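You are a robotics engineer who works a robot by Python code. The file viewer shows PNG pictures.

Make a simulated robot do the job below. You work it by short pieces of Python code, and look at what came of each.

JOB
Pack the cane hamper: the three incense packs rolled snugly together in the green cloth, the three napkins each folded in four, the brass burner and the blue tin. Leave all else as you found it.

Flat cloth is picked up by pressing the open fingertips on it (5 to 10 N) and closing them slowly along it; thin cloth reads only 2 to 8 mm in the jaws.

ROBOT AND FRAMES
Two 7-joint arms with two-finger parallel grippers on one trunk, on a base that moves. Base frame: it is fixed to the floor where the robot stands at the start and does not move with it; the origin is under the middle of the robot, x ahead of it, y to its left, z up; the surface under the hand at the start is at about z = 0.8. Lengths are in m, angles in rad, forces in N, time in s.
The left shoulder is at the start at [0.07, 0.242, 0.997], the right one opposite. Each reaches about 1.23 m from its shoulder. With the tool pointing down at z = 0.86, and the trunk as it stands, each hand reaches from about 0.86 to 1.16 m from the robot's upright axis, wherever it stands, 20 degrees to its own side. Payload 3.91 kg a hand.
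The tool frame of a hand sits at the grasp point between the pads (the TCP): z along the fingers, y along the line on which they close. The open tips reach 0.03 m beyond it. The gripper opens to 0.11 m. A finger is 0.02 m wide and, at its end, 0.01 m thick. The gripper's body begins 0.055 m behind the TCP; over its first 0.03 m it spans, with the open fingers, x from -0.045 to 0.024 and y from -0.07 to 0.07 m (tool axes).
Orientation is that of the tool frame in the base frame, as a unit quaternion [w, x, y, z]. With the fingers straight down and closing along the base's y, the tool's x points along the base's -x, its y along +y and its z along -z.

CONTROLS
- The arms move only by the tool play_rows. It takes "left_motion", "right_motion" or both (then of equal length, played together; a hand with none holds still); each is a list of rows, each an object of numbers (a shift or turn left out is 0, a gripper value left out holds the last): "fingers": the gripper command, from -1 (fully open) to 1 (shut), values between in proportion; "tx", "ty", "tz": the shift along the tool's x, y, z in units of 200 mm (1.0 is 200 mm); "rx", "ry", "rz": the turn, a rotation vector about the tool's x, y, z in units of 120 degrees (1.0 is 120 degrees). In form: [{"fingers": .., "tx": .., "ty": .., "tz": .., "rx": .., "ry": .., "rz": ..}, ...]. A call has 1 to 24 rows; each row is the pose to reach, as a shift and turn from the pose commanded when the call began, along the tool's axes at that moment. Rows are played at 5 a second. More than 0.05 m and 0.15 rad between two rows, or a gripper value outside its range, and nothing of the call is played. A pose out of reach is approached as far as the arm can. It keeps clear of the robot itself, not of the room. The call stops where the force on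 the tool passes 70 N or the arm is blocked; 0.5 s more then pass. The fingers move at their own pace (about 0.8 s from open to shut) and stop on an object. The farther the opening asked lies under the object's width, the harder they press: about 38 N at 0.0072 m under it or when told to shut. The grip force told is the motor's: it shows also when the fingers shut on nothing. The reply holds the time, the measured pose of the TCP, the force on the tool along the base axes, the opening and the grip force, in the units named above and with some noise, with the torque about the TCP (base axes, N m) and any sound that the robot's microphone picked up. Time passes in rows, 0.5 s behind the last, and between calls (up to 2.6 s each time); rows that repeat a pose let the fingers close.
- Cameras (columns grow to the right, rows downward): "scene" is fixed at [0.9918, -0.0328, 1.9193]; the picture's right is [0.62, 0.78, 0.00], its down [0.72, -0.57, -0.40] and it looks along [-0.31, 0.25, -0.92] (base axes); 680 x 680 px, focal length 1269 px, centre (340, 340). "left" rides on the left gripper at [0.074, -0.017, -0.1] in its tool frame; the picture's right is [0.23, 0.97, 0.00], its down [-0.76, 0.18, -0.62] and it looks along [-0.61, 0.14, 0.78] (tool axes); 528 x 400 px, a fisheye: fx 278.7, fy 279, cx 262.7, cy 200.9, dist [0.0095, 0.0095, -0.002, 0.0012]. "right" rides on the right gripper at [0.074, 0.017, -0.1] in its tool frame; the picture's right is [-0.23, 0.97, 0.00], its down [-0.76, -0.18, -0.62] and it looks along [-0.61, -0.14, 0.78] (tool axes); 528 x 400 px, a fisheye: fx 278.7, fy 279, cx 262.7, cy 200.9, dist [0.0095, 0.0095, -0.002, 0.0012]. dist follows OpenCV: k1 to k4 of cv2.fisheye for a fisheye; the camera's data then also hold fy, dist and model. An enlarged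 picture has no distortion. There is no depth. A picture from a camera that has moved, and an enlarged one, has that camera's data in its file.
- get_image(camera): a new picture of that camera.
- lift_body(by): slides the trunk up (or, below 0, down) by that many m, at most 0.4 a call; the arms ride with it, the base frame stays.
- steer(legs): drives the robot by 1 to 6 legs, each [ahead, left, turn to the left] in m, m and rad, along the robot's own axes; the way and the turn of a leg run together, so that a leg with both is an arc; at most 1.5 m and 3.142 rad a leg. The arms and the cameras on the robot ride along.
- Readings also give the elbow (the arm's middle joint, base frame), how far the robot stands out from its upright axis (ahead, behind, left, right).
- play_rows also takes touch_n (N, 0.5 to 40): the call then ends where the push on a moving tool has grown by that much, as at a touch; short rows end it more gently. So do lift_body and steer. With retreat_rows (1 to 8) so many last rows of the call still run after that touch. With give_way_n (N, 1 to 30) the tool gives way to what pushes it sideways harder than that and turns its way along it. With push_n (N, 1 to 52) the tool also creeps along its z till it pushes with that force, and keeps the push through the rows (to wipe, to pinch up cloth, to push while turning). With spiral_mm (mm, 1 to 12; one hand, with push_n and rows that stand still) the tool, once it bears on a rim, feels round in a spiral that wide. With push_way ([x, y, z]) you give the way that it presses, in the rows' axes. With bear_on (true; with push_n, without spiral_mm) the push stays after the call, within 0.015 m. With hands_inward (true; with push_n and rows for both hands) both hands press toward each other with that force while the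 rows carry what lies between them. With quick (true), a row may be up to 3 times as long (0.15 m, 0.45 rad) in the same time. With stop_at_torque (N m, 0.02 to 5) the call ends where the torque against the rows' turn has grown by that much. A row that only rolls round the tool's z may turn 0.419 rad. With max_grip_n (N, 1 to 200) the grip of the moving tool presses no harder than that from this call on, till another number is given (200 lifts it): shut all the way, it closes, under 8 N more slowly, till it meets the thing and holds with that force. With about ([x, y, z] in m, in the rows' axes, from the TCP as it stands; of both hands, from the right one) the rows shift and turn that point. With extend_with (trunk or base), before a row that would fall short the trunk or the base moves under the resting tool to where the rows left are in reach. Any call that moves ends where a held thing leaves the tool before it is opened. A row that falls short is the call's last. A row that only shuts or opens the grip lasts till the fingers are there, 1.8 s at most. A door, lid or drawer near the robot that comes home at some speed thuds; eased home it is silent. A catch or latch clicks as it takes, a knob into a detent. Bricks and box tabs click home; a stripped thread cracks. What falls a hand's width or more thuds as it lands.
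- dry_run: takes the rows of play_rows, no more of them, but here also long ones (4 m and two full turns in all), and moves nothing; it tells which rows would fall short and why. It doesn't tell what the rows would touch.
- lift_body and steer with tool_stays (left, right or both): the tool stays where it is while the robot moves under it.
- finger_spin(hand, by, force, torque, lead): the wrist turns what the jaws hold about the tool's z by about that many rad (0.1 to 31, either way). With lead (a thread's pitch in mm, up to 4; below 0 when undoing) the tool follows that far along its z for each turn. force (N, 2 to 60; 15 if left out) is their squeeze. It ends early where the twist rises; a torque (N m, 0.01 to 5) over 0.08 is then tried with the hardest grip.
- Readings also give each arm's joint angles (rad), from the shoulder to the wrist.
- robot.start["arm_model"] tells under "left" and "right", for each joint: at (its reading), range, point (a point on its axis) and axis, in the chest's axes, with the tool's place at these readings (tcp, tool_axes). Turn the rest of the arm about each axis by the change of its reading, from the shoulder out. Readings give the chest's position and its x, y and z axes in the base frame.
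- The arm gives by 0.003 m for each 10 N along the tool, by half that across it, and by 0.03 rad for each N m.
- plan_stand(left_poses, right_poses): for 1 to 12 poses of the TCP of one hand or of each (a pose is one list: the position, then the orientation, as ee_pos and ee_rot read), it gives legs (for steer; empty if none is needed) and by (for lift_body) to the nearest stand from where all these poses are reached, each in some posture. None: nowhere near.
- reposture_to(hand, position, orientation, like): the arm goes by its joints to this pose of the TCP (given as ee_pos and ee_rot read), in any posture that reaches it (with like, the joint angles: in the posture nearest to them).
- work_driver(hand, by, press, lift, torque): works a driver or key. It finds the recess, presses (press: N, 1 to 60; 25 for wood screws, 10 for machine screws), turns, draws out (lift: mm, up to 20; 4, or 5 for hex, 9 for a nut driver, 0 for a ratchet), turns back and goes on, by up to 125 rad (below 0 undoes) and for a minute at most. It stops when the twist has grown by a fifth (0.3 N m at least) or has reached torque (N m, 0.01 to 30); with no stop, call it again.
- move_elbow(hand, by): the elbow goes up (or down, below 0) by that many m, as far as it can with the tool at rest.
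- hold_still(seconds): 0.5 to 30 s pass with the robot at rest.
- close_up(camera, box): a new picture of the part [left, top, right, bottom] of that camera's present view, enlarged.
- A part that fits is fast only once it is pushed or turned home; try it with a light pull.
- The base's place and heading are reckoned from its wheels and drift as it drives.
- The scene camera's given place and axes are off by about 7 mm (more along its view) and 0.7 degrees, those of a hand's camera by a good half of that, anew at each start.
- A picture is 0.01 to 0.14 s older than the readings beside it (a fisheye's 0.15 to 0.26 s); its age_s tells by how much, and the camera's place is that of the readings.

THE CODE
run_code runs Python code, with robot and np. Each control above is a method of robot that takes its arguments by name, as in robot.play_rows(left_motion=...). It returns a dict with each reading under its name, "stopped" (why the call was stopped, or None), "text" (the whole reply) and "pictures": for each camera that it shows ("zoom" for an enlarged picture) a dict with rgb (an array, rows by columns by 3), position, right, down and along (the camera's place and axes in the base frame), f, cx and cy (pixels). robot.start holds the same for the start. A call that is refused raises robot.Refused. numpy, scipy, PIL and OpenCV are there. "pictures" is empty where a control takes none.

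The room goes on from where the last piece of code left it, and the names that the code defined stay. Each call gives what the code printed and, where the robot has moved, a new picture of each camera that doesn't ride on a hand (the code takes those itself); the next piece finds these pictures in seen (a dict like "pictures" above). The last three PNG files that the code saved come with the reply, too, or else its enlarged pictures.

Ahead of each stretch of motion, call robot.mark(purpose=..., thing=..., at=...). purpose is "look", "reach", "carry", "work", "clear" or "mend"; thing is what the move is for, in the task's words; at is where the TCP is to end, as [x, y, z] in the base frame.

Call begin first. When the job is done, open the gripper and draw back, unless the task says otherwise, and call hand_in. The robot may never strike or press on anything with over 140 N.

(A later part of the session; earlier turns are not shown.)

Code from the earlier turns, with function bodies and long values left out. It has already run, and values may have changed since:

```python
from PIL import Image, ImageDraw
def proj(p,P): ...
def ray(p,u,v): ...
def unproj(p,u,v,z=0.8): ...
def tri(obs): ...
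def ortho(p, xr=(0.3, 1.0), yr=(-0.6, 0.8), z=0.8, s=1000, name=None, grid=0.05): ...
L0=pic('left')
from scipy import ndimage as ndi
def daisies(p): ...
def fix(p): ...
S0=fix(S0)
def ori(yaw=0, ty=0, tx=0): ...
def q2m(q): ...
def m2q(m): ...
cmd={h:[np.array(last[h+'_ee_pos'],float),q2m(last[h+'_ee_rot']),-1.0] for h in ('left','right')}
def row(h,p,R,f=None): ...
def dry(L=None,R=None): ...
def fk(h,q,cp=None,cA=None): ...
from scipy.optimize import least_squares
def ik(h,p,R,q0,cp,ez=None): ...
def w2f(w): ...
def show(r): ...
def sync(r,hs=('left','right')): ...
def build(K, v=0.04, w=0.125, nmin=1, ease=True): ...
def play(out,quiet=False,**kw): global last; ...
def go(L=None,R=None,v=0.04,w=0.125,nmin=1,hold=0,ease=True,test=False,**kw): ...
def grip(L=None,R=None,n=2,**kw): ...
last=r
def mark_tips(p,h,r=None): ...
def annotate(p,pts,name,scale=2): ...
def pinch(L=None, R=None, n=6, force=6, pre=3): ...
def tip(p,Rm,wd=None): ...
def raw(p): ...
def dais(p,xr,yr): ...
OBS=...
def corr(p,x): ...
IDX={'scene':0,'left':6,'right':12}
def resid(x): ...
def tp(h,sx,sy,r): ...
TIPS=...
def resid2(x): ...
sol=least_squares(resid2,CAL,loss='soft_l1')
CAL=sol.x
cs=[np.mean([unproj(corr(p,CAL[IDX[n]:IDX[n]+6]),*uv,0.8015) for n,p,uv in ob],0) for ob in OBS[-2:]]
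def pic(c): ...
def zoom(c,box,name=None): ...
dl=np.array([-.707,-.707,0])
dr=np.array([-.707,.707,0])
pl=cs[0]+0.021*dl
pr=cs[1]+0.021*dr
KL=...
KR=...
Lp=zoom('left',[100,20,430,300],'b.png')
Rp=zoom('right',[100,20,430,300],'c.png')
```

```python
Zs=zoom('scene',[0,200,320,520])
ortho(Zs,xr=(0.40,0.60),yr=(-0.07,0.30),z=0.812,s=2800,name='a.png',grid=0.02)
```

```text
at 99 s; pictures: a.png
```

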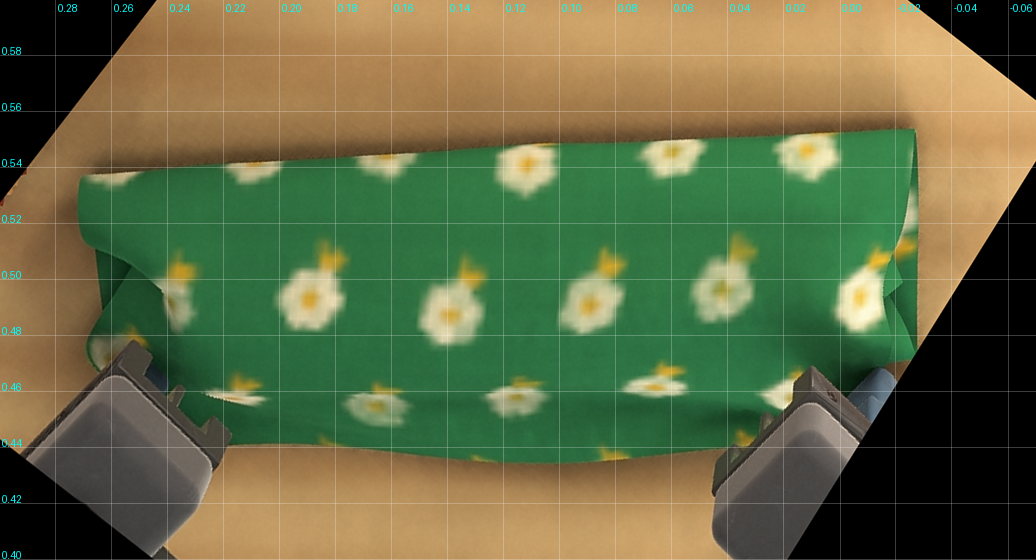

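```python
robot.mark(purpose='work',thing='green cloth',at=[0.440,-0.015,0.838])
r=go(R=[tip([0.439,-0.015,0.808],ori(-45))],v=0.008,quiet=True)
robot.mark(purpose='clear',thing='green cloth',at=[0.46,0.25,0.90])
r=grip(0.022,0.022,n=2,quiet=True)
r=go([([0.462,0.256,0.885],None)],[([0.437,-0.02,0.885],None)],v=0.025)
Zs=zoom('scene',[0,170,340,510],'a.png');Lp=zoom('left',[100,20,430,300],'b.png');Rp=zoom('right',[100,20,430,300],'c.png')
# floor height of the hamper from the start pictures
Sc=corr(raw(S0),CAL[:6]);L0c=corr(L0,CAL[6:12])
for z in np.arange(0.798,0.818,0.002):
    a=ortho(Sc,(0.58,0.78),(0.34,0.50),z,1000).astype(float).mean(2);b=ortho(L0c,(0.58,0.78),(0.34,0.50),z,1000).astype(float).mean(2)
    a=ndi.gaussian_filter(a,1.5)-ndi.gaussian_filter(a,8);b=ndi.gaussian_filter(b,1.5)-ndi.gaussian_filter(b,8)
    print(round(z,3),round(float((a*b).sum()/np.sqrt((a*a).sum()*(b*b).sum())),2),end='; ')
print()
print(tri([(Sc,319,253),(L0c,150,53)]),tri([(Sc,601,55),(L0c,483,149)]))
```

```text
t=102.4 stop=None
 l p=[0.4612 0.2559 0.8833] F=[ 0.1 -0.1  0.1] w=0.0217 g=0.1 err=[-0.8 -0.1 -1.7] a=0.4 q=[ 1.4   1.03 -2.13  2.32  0.97 -1.14 -0.91]
 r p=[ 0.4359 -0.0195  0.8828] F=[-0.1  0.  -0.2] w=0.0217 g=0.1 err=[-1.1  0.5 -2.2] a=0.2 q=[ 1.15  0.58 -1.86  2.25 -2.19  1.41 -0.58]
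0.798 -0.45; 0.8 -0.67; 0.802 -0.4; 0.804 0.26; 0.806 0.78; 0.808 0.73; 0.81 0.24; 0.812 -0.24; 0.814 -0.38; 0.816 -0.23; 
(array([0.5397, 0.2913, 0.8552]), [0.0007629999726664047, 0.000762999972666476]) (array([0.5368, 0.6481, 0.8528]), [0.0018593977777866496, 0.0018593977777866435])
at 102 s; pictures: scene, a.png, b.png, c.png
```

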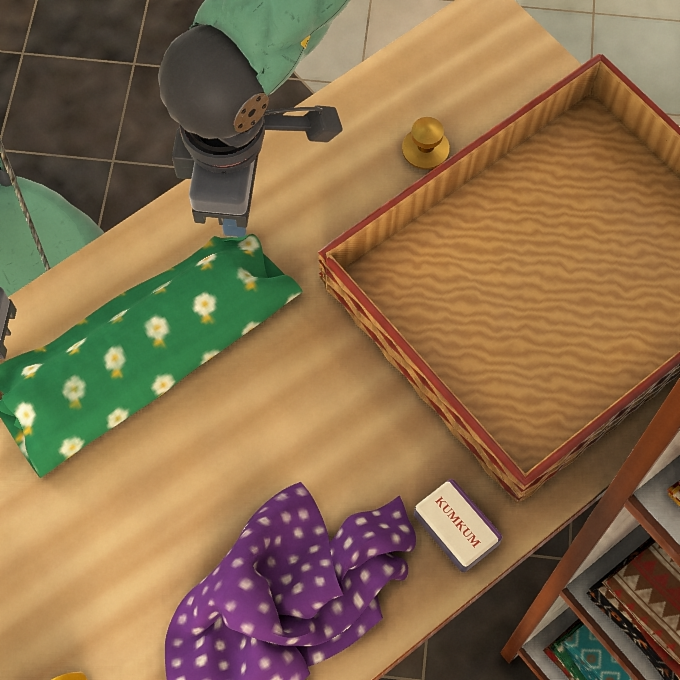

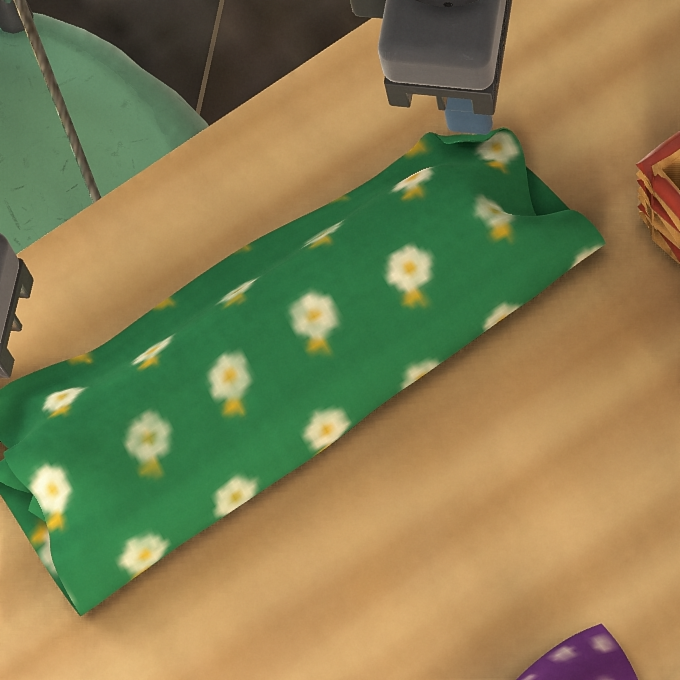

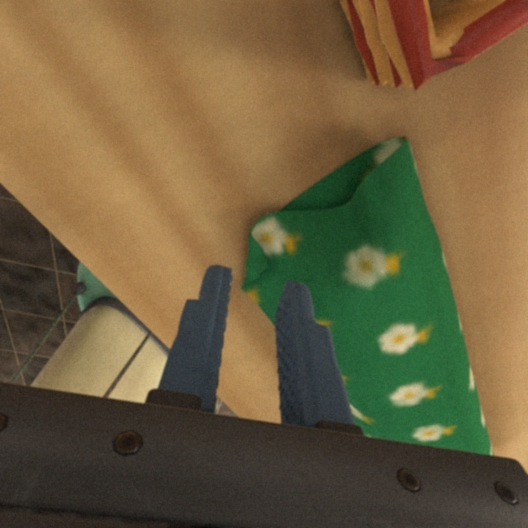

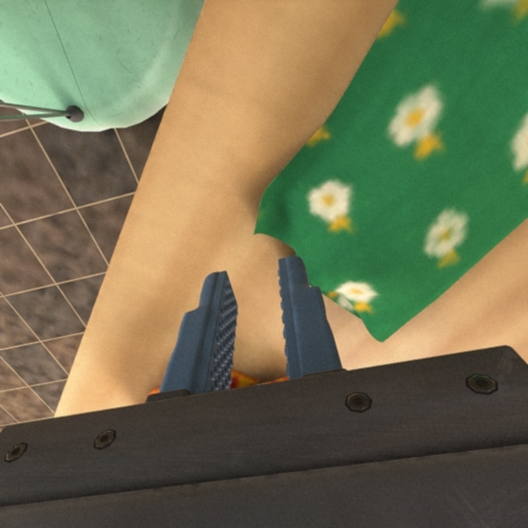

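```python
Zs=zoom('scene',[0,200,320,520])
ortho(Zs,xr=(0.40,0.60),yr=(-0.07,0.30),z=0.814,s=2800,name='a.png',grid=0.02)
robot.mark(purpose='reach',thing='roll of incense packs',at=[0.505,0.112,0.838])
KL=[([0.475,0.22,0.915],ori(-120),0.05),([0.505,0.112,0.90],ori(-90),0.098)]
KR=[([0.45,-0.07,0.93],ori(-35),0.03),([0.52,-0.16,0.97],ori(-10),0.03)]
r=go(KL,KR)
Lp=zoom('left',[80,0,450,330],'b.png')
ortho(Lp,xr=(0.40,0.60),yr=(-0.07,0.30),z=0.814,s=2800,name='c.png',grid=0.02)
```

```text
t=105.2 stop=None
 l p=[0.5054 0.1119 0.8978] F=[0.1 0.2 0. ] w=0.0978 g=0.0 err=[ 0.4 -0.1 -2.2] a=0.2 q=[ 1.3   0.75 -1.93  2.22  1.06 -1.28  0.02]
 r p=[ 0.5192 -0.16    0.9672] F=[ 0.  -0.4 -0.1] w=0.0297 g=0.1 err=[-0.8  0.  -2.8] a=0.3 q=[ 1.41  0.87 -1.9   2.3  -1.97  1.3  -1.47]
at 105 s; pictures: scene, a.png, b.png, c.png
```

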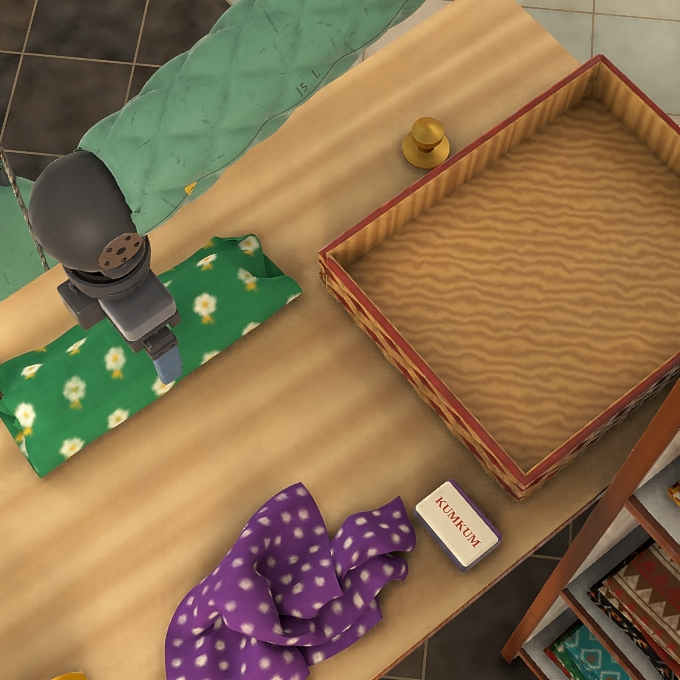

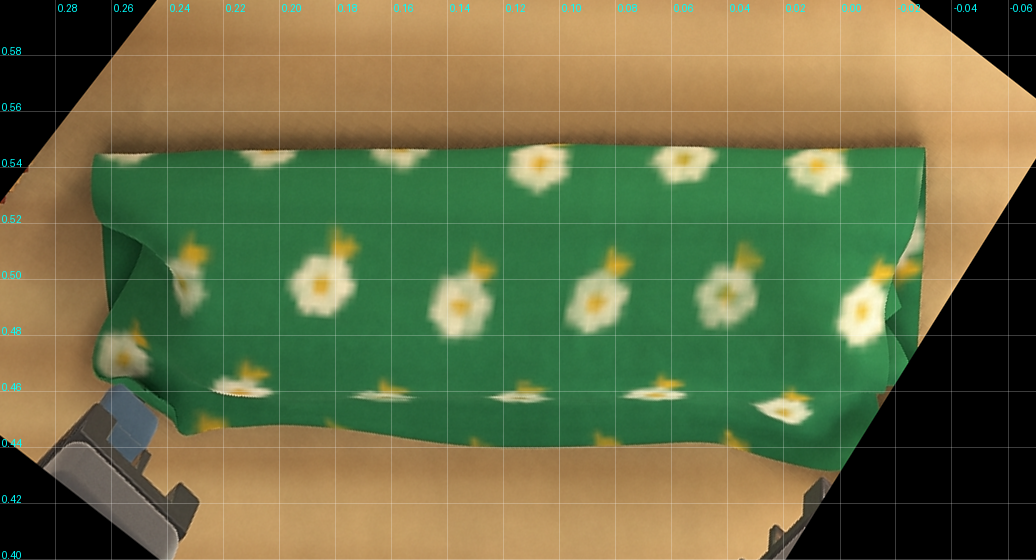

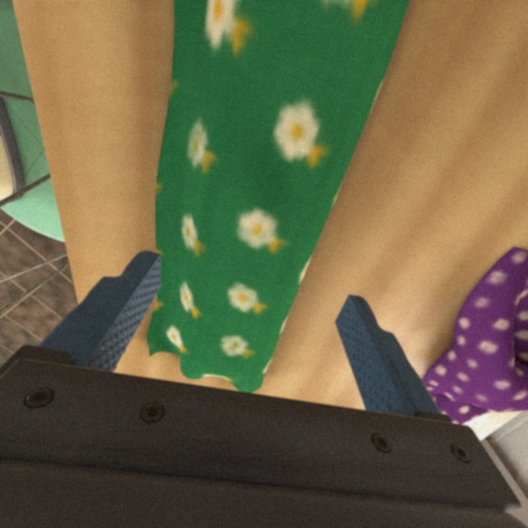

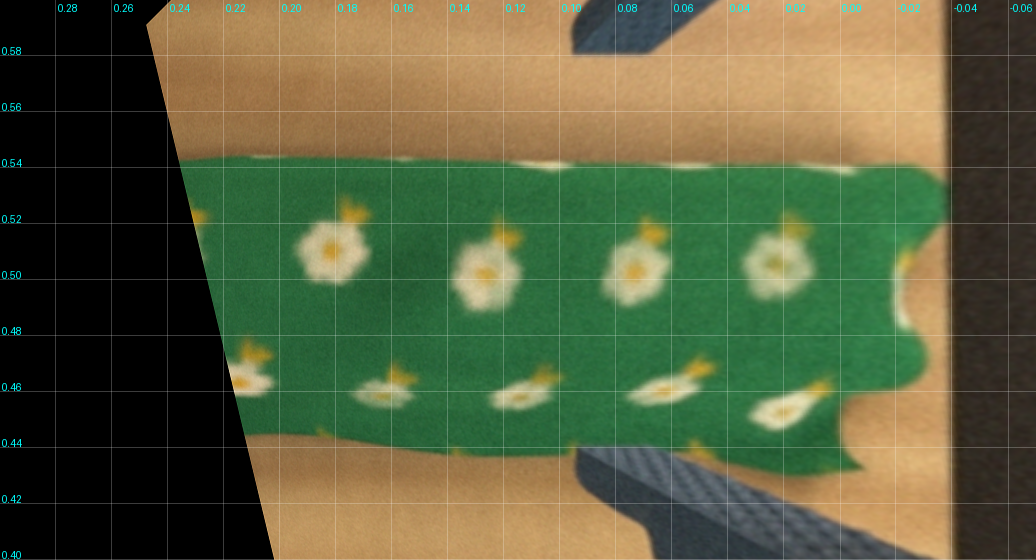

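```python
r=go([([0.502,0.110,0.86],None),([0.502,0.110,0.8375],None)],v=[0.025,0.012],quiet=True)
r=grip(L=0.0,n=3,max_grip_n=6)
La=zoom('left',[80,0,450,330],'a.png')
robot.mark(purpose='carry',thing='roll of incense packs',at=[0.612,0.463,0.85])
r=go([([0.503,0.110,0.87],None),([0.51,0.115,0.925],None)],v=0.02)
Lp=zoom('left',[80,0,450,330],'b.png');Zs=zoom('scene',[0,160,340,500],'c.png')
```

```text
t=110.8 stop=None
 l p=[0.5019 0.1103 0.8352] F=[0.1 0.2 0.3] w=0.0532 g=7.7 err=[-0.1  0.3 -2.3] a=0.2 q=[ 1.23  0.72 -1.97  2.14  0.98 -1.23  0.01]
 r p=[ 0.5193 -0.1601  0.9672] F=[-0.1 -0.4  0. ] w=0.0297 g=0.0 err=[-0.7 -0.1 -2.8] a=0.3 q=[ 1.41  0.87 -1.9   2.3  -1.97  1.3  -1.47]
t=112.6 stop=None
 l p=[0.5104 0.115  0.9224] F=[ 0.5  0.1 -1.2] w=0.0532 g=7.0 err=[ 0.4  0.  -2.6] a=0.2 q=[ 1.33  0.77 -1.91  2.25  1.1  -1.3   0.  ]
 r p=[ 0.5192 -0.16    0.9672] F=[ 0.  -0.2 -0.1] w=0.0297 g=0.0 err=[-0.8  0.  -2.8] a=0.3 q=[ 1.41  0.87 -1.9   2.3  -1.97  1.3  -1.47]
at 113 s; pictures: scene, a.png, b.png, c.png
```

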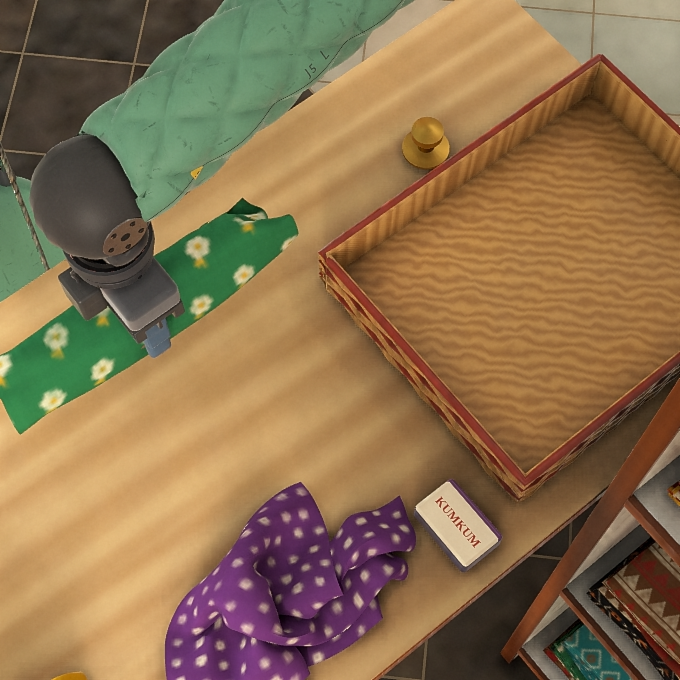

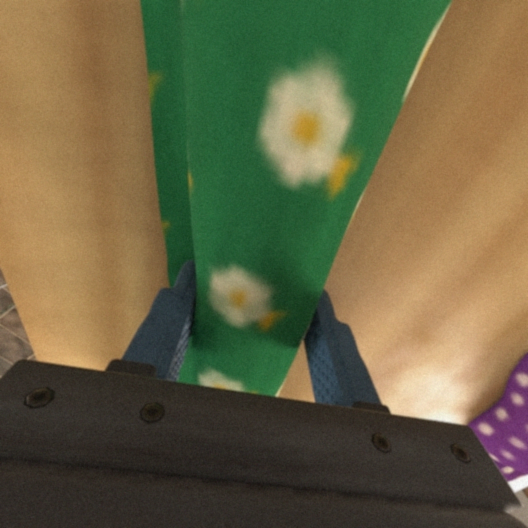

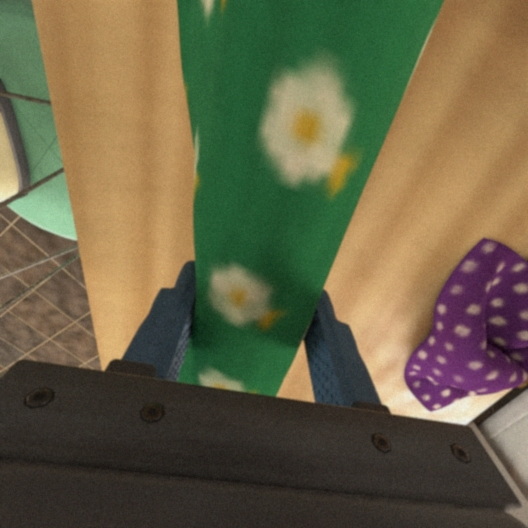

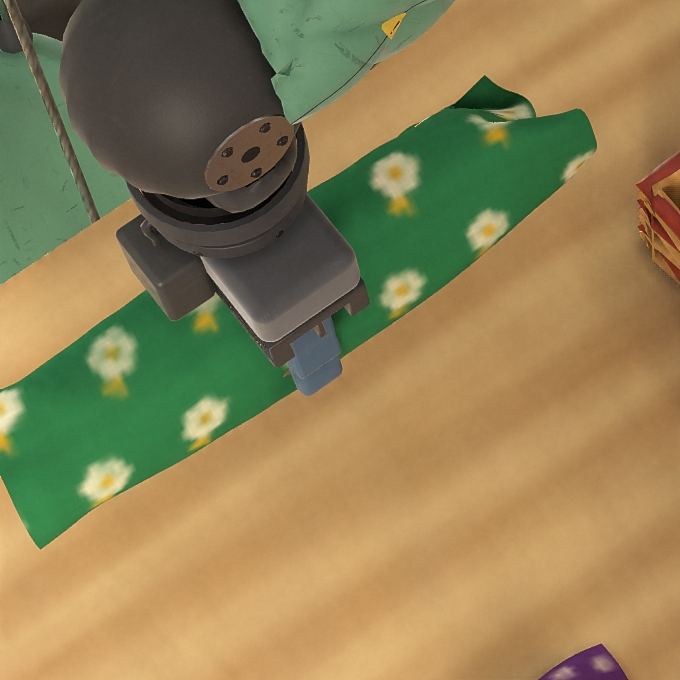

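```python
sync(last)
robot.mark(purpose='carry',thing='roll of incense packs',at=[0.605,0.463,0.845])
r=go([([0.56,0.22,0.955],ori(-90)),([0.63,0.42,0.95],None),([0.648,0.463,0.915],None)],v=0.035)
Zs=zoom('scene',[300,40,680,420],'a.png')
ortho(Zs,xr=(0.5,0.85),yr=(0.27,0.68),z=0.89,s=2000,name='b.png',grid=0.02)
Rp=pic('right');Image.fromarray(Rp['rgb']).resize((1056,800),Image.LANCZOS).save('c.png')
```

```text
t=116.5 stop=None
 l p=[0.6465 0.4624 0.9162] F=[ 0.2  0.1 -1. ] w=0.0532 g=7.5 err=[-1.5 -0.6  1.2] a=0.3 q=[ 1.44  1.22 -1.94  1.91  1.34 -1.13 -0.82]
 r p=[ 0.5193 -0.1585  0.9673] F=[ 0.3 -0.1 -0.1] w=0.0297 g=0.0 err=[0.1 1.5 0.1] a=0.0 q=[ 1.41  0.88 -1.9   2.3  -1.97  1.3  -1.47]
at 117 s; pictures: scene, a.png, b.png, c.png
```

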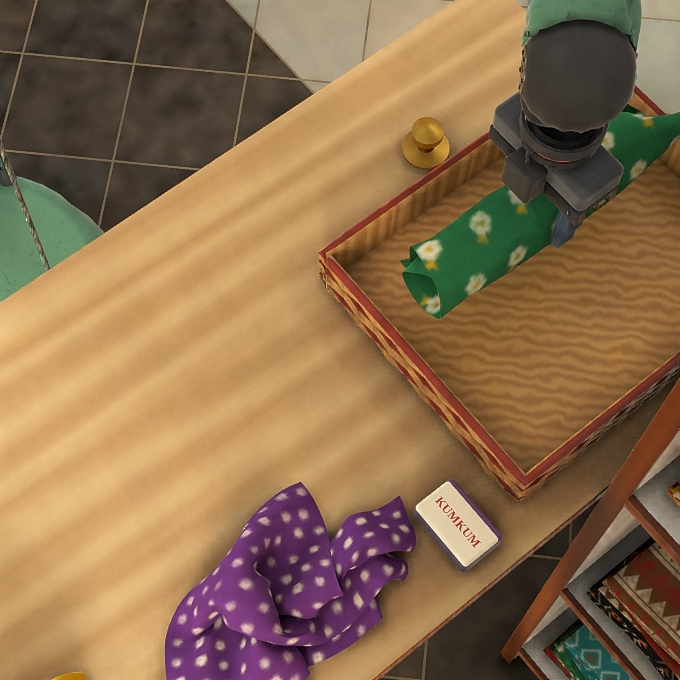

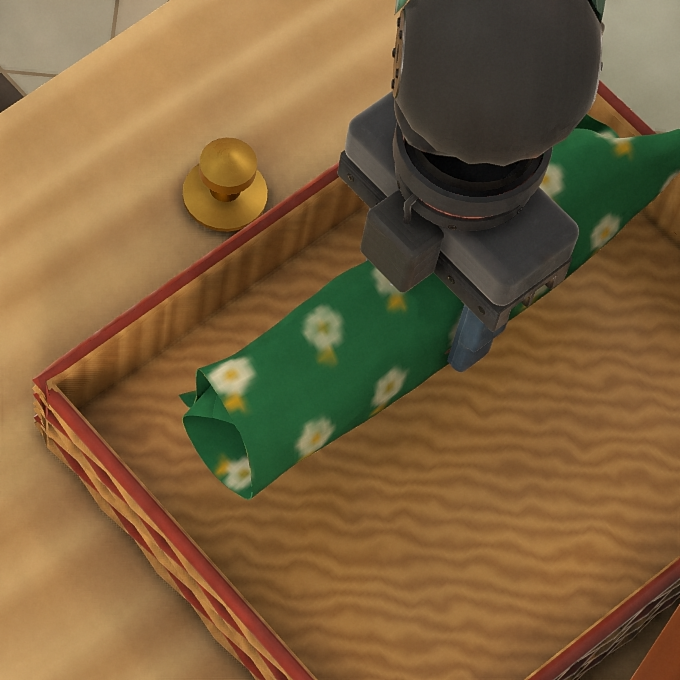

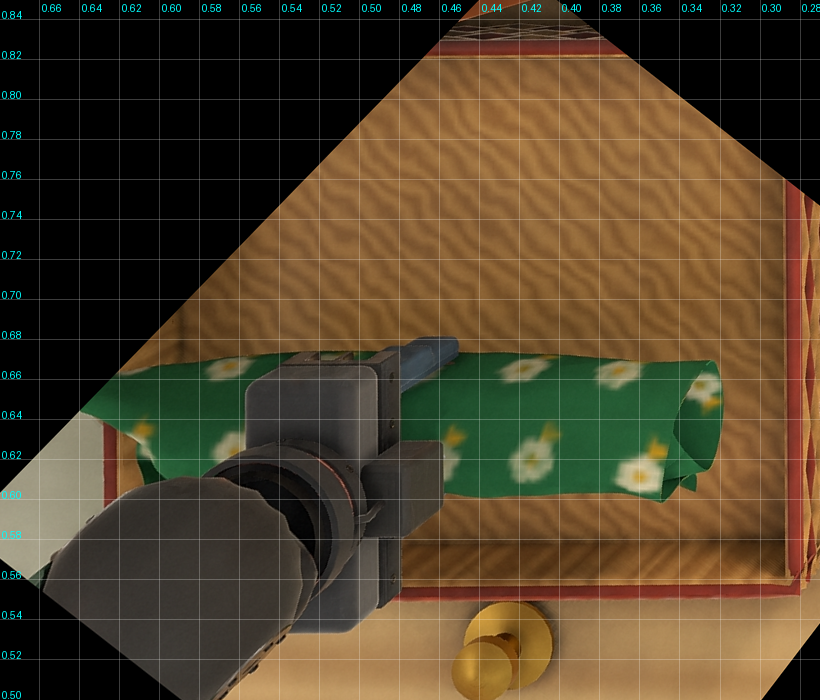

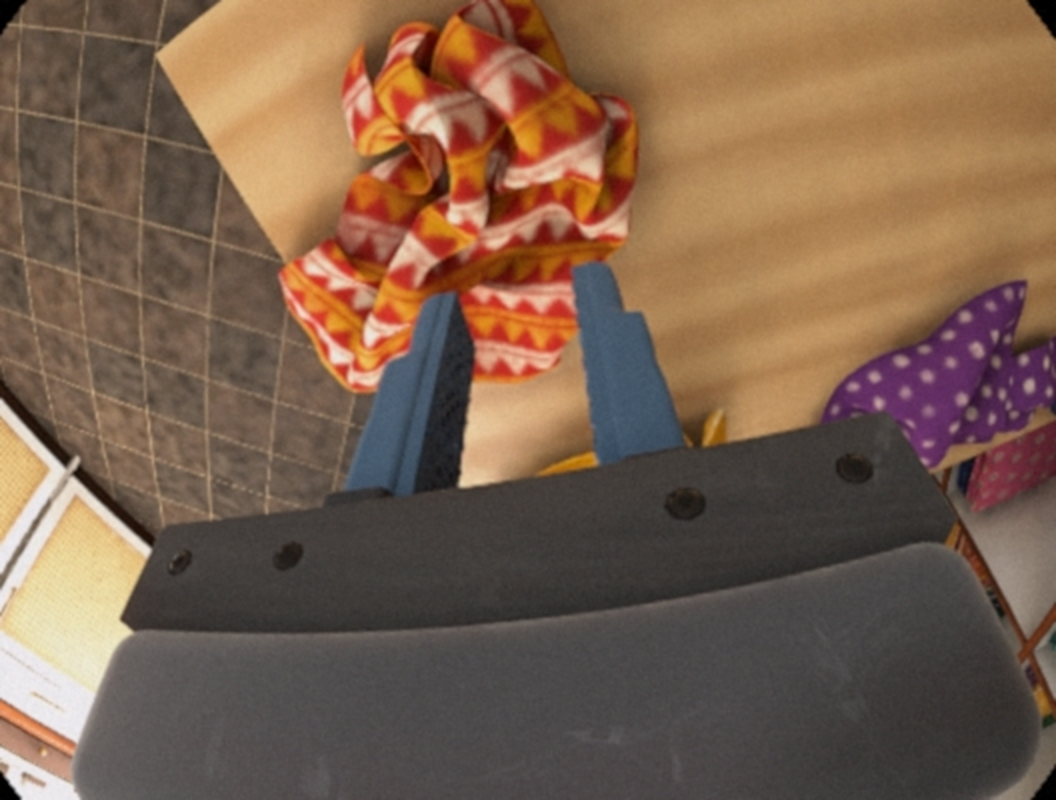

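```python
r=go([([0.652,0.46,0.885],None),([0.645,0.46,0.868],None),([0.625,0.46,0.853],None),([0.6065,0.46,0.8435],None)],v=[0.015,0.012,0.012,0.008])
Za=zoom('scene',[300,40,680,420],'a.png')
robot.mark(purpose='clear',thing='roll of incense packs',at=[0.606,0.46,0.93])
p,Rm,f=cmd['left']
r=play({'left':[(p,Rm,w2f(0.06)),(p+[0.002,0,0],Rm,w2f(0.068)),(p+[0.003,0,0],Rm,w2f(0.074))]})
r=go([([0.61,0.46,0.88],None),([0.615,0.455,0.925],None)],v=0.02)
Zs=zoom('scene',[300,40,680,420],'b.png');Lp=zoom('left',[80,0,450,330],'c.png')
```

```text
t=119.1 stop=None
 l p=[0.6055 0.46   0.8453] F=[ 0.4  0.  -0.4] w=0.0532 g=7.2 err=[-1.   0.   1.8] a=0.3 q=[ 1.34  1.22 -1.98  1.92  1.24 -1.02 -0.76]
 r p=[ 0.5194 -0.1587  0.9674] F=[0.  0.  0.2] w=0.0297 g=0.1 err=[0.2 1.3 0.2] a=0.0 q=[ 1.41  0.88 -1.9   2.3  -1.97  1.3  -1.47]
t=125.2 stop=None
 l p=[0.608  0.4601 0.8444] F=[ 0.  -0.1  0. ] w=0.0742 g=0.1 err=[-1.5  0.1  0.9] a=0.2 q=[ 1.34  1.21 -1.98  1.91  1.24 -1.02 -0.76]
 r p=[ 0.5192 -0.1586  0.9674] F=[-0.1  0.   0.1] w=0.0297 g=0.1 err=[0.  1.4 0.2] a=0.0 q=[ 1.41  0.88 -1.9   2.3  -1.97  1.3  -1.47]
t=126.8 stop=None
 l p=[0.6139 0.4549 0.9264] F=[ 0.2  0.  -0.1] w=0.0742 g=0.1 err=[-1.1 -0.1  1.4] a=0.2 q=[ 1.42  1.27 -1.91  1.99  1.31 -1.15 -0.78]
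 r p=[ 0.5191 -0.1586  0.9674] F=[-0.1  0.   0.2] w=0.0297 g=0.0 err=[-0.1  1.4  0.2] a=0.0 q=[ 1.41  0.87 -1.9   2.3  -1.97  1.3  -1.47]
at 127 s; pictures: scene, a.png, b.png, c.png
```

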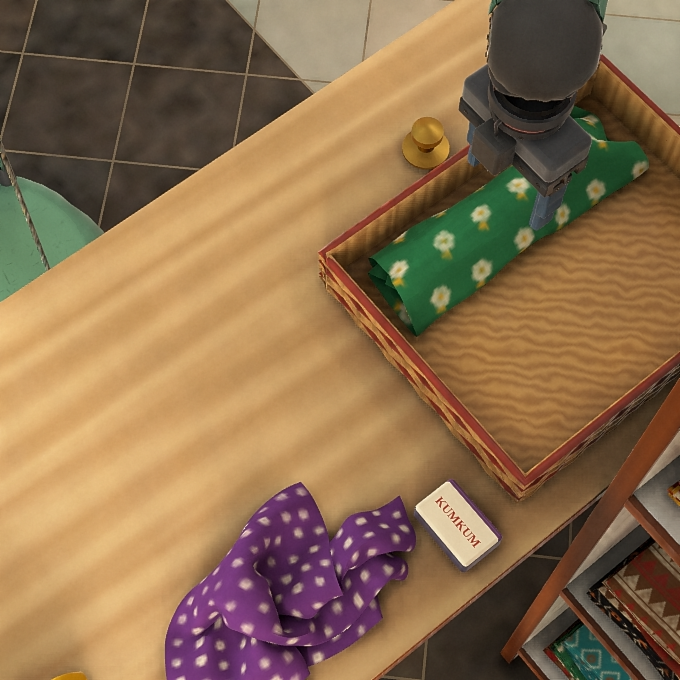

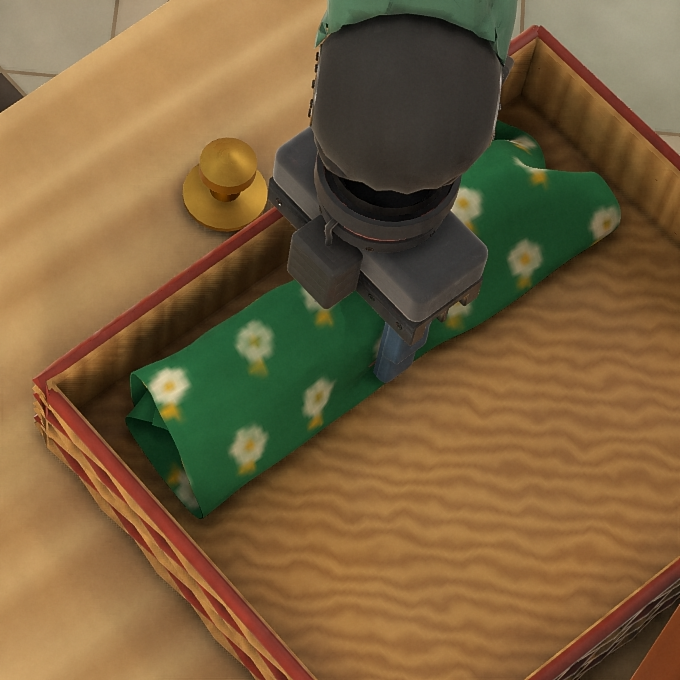

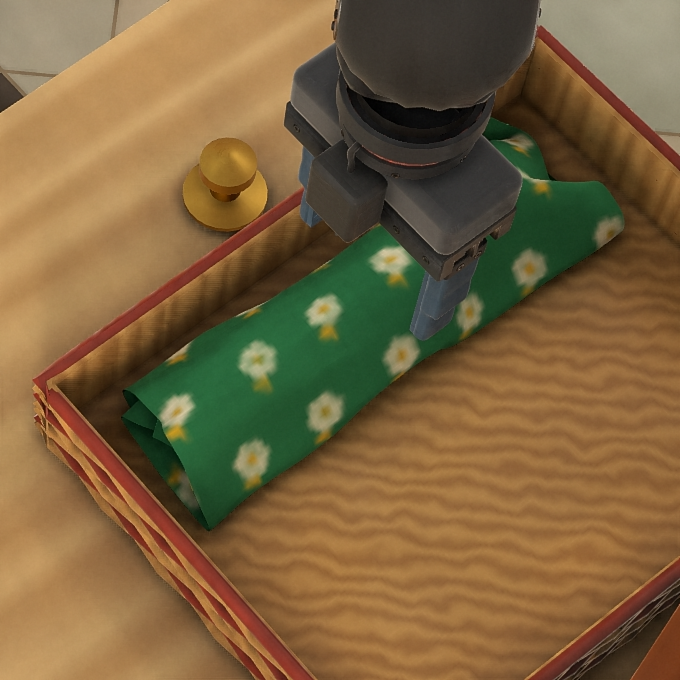

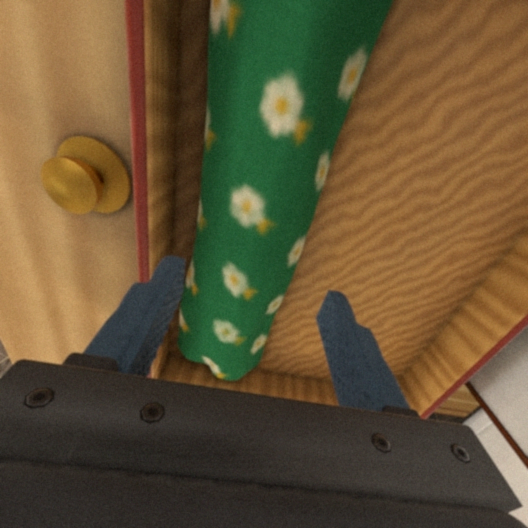

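```python
Zs=zoom('scene',[330,90,660,420]);Lp=pic('left')
a=ortho(Zs,xr=(0.53,0.69),yr=(0.28,0.66),z=0.82,s=2800,name='a.png',grid=0.02)
b=ortho(zoom('left',[80,0,450,330]),xr=(0.53,0.69),yr=(0.28,0.66),z=0.82,s=2800,name='b.png',grid=0.02)
Image.fromarray(np.vstack([np.array(Image.open('a.png')),np.array(Image.open('b.png'))])).save('a.png')
Ze=zoom('scene',[350,235,465,350],'b.png')
Zp=zoom('scene',[160,420,420,680],'c.png')
```

```text
at 127 s; pictures: a.png, b.png, c.png
```

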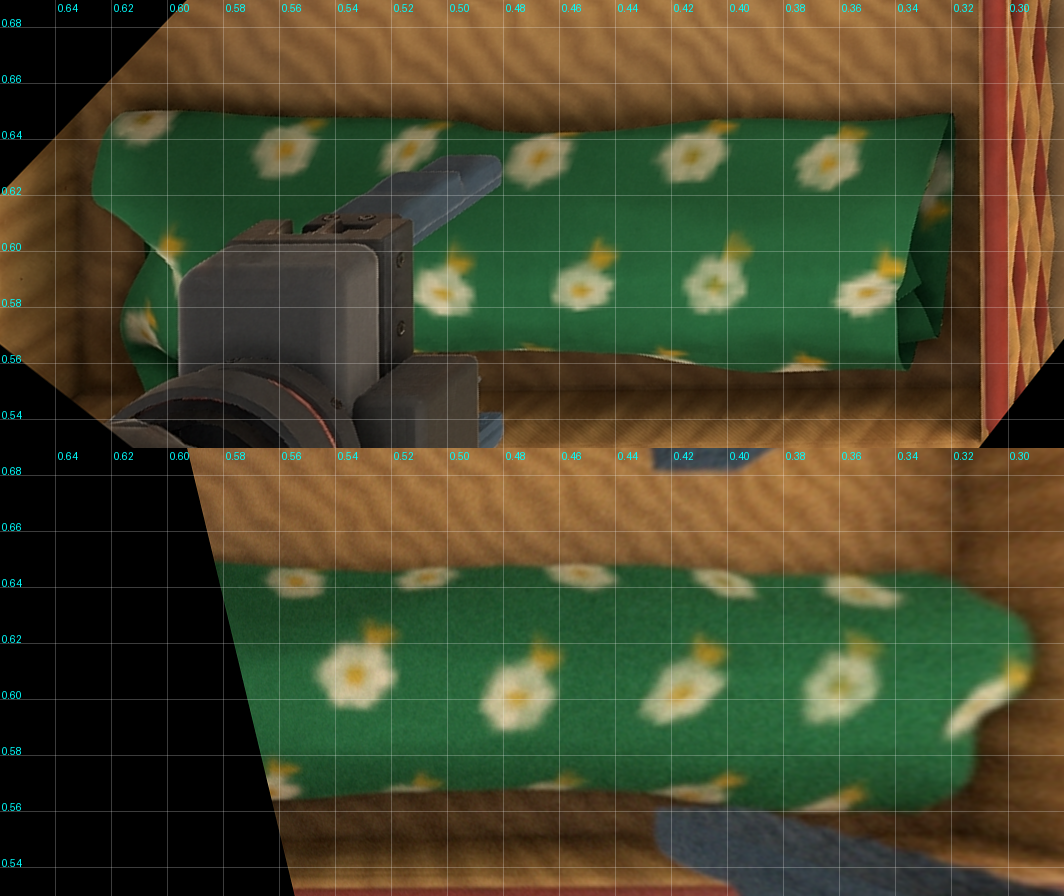

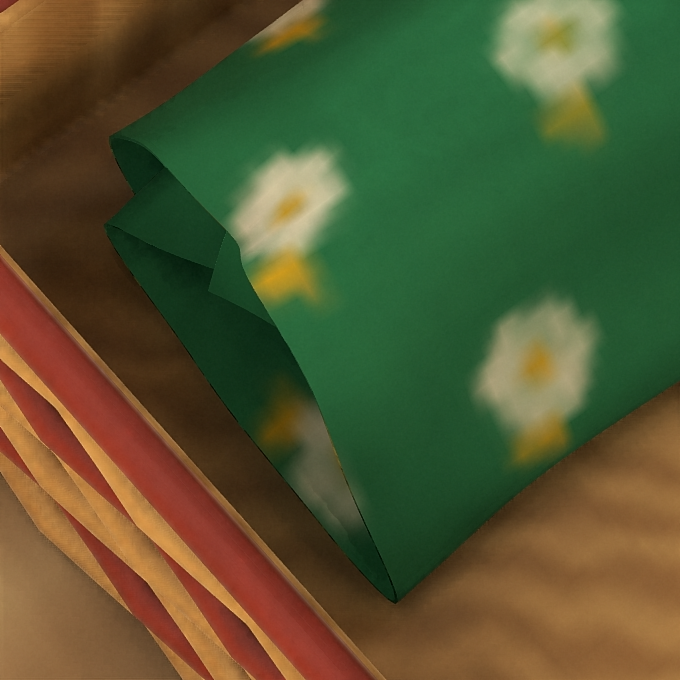

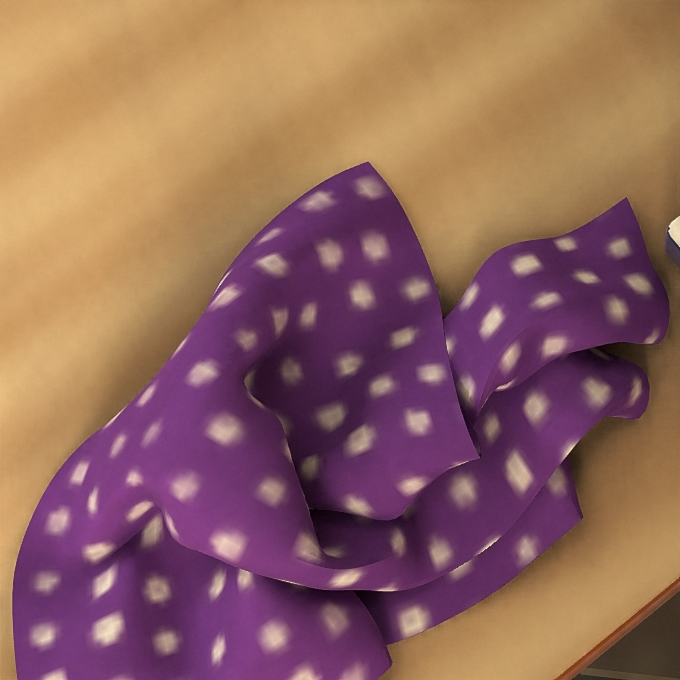

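```python
robot.mark(purpose='reach',thing='purple napkin',at=[0.78,0.11,0.86])
KL=[([0.64,0.40,0.965],ori(-60),0.05),([0.70,0.27,0.96],ori(20),0.03)]
KR=[([0.60,-0.09,0.965],ori(-5),0.03),([0.745,0.05,0.93],ori(10),0.03)]
r=go(KL,KR)
Lp=zoom('left',[0,60,300,330],'a.png');Rp=zoom('right',[180,60,460,290],'b.png');Zs=zoom('scene',[160,420,420,680],'c.png')
```

```text
t=131.3 stop=None
 l p=[0.6992 0.2698 0.9607] F=[ 0.2  0.  -0.2] w=0.0302 g=0.0 err=[-0.8 -0.2  0.7] a=0.2 q=[ 1.39  0.94 -1.78  1.93  1.34 -1.28  1.38]
 r p=[0.7448 0.0497 0.9289] F=[-0.1 -0.1  0.1] w=0.0297 g=0.0 err=[-0.2 -0.3 -1.1] a=0.4 q=[ 1.4   0.37 -1.82  1.63 -1.76  1.27 -2.  ]
at 131 s; pictures: scene, a.png, b.png, c.png
```

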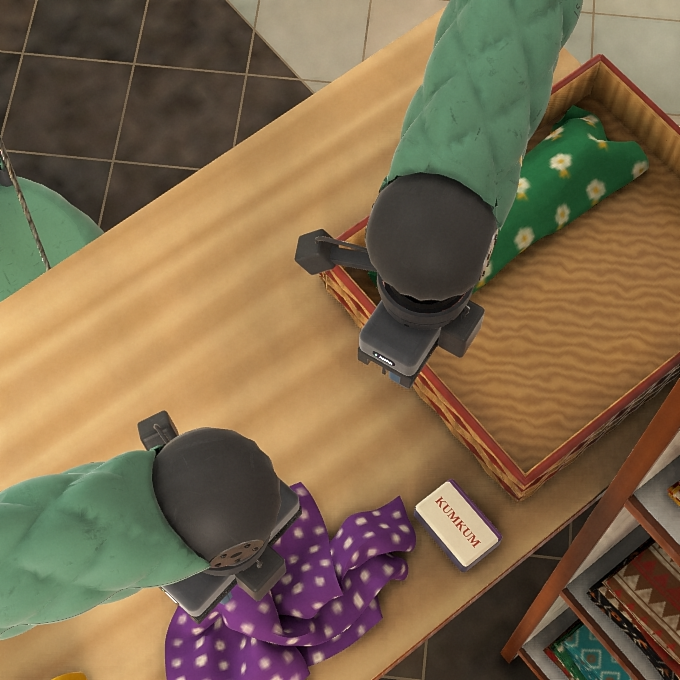

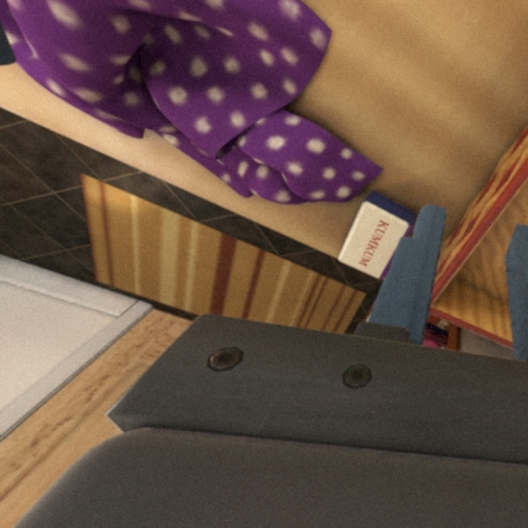

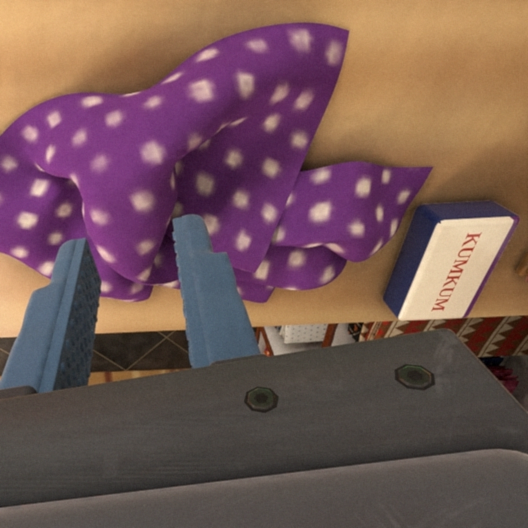

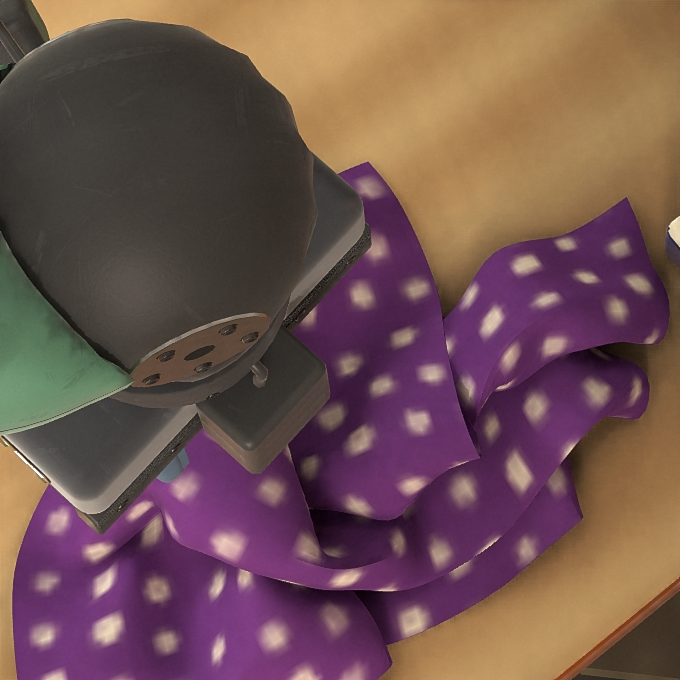

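```python
for nm,a,b,c in [('P2',(479,458),(213,157),(252,273)),('P1',(627,198),(383,170),(432,167)),('P5',(369,162),(332,32),(349,30)),('dot1',(418,421),(202,125),(243,241)),('dot2',(431,373),(237,118),(270,212)),('dotA',(490,321),(275,142),(320,211)),('dotB',(525,264),(315,145),(363,186))]:
    X,e=tri([(Zs,*a),(Lp,*b),(Rp,*c)]);print(nm,X,np.round(e,4))
Z1=zoom('scene',[285,540,395,650],'a.png');L1=zoom('left',[70,110,170,210],'b.png');R1=zoom('right',[280,150,370,240],'c.png')
```

```text
P2 [0.7991 0.114  0.8321] [0.0012 0.0008 0.0011]
P1 [0.7554 0.214  0.8014] [0.0009 0.0004 0.0008]
P5 [0.6904 0.1522 0.8005] [0.0009 0.0005 0.0009]
dot1 [0.7781 0.1063 0.8338] [0.0007 0.0002 0.0008]
dot2 [0.7663 0.1206 0.8248] [0.0005 0.0004 0.0006]
dotA [0.7657 0.1461 0.8283] [0.0008 0.0004 0.0009]
dotB [0.7561 0.1681 0.8216] [0.0008 0.0001 0.0008]
at 131 s; pictures: a.png, b.png, c.png
```

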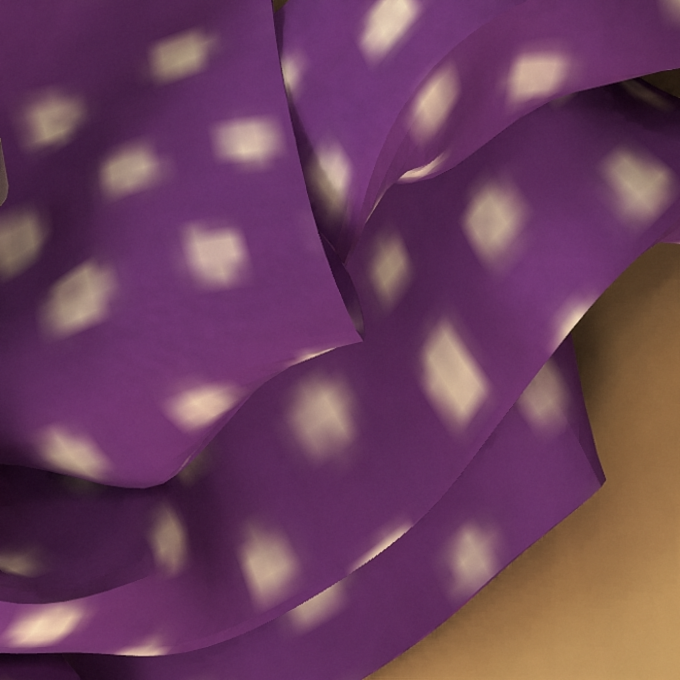

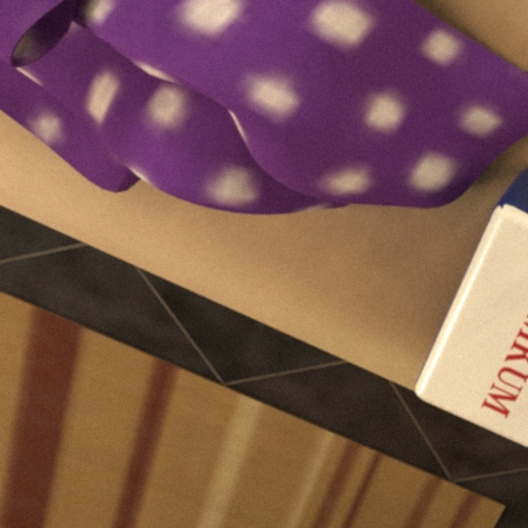

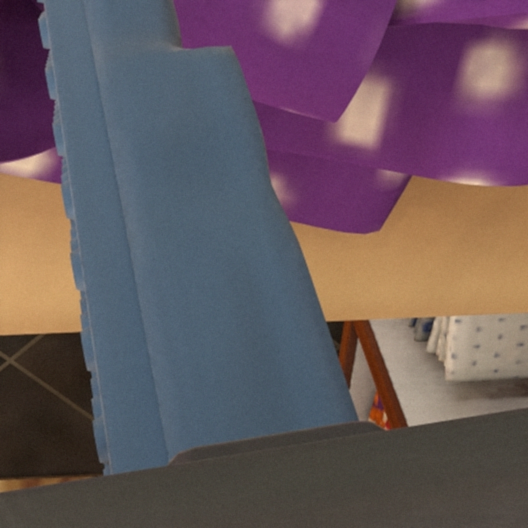

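```python
L1=zoom('left',[25,60,125,160],'b.png')
R1=zoom('right',[215,120,345,250],'c.png')
Z1=zoom('scene',[250,540,370,660],'a.png')
```

```text
at 131 s; pictures: b.png, c.png, a.png
```

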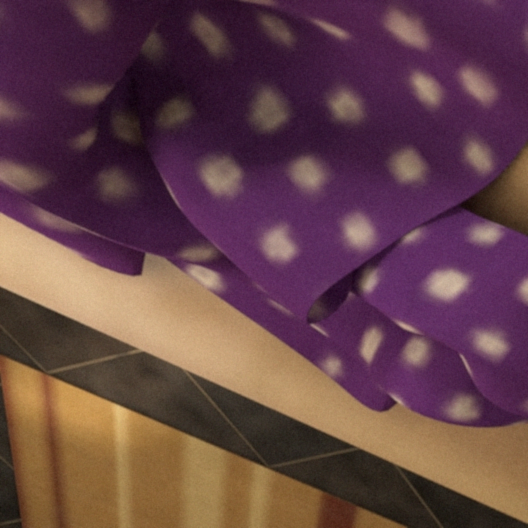

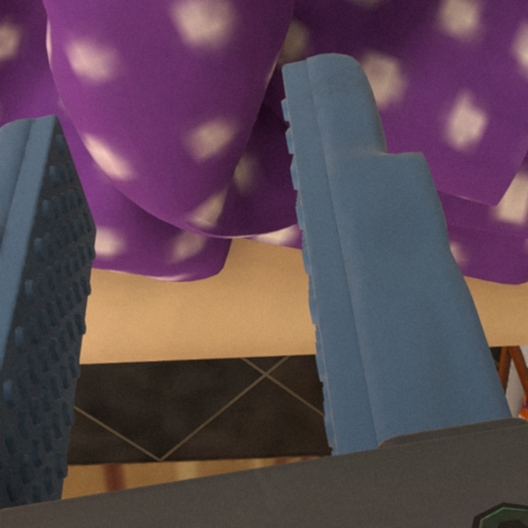

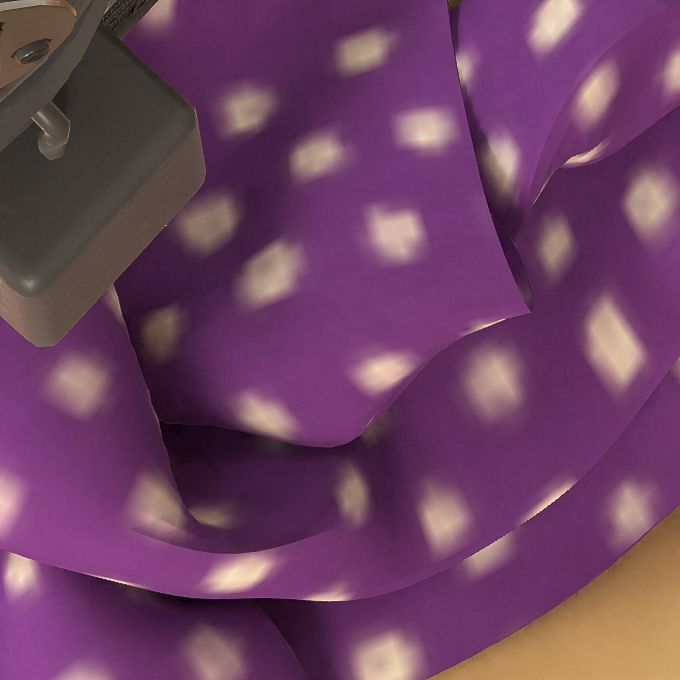

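```python
Rp=zoom('right',[40,20,400,330],'a.png')
ortho(Rp,xr=(0.66,0.87),yr=(-0.1,0.24),z=0.802,s=3000,name='b.png',grid=0.02)
Lp=zoom('left',[0,0,240,200],'c.png')
```

```text
at 131 s; pictures: a.png, b.png, c.png
```

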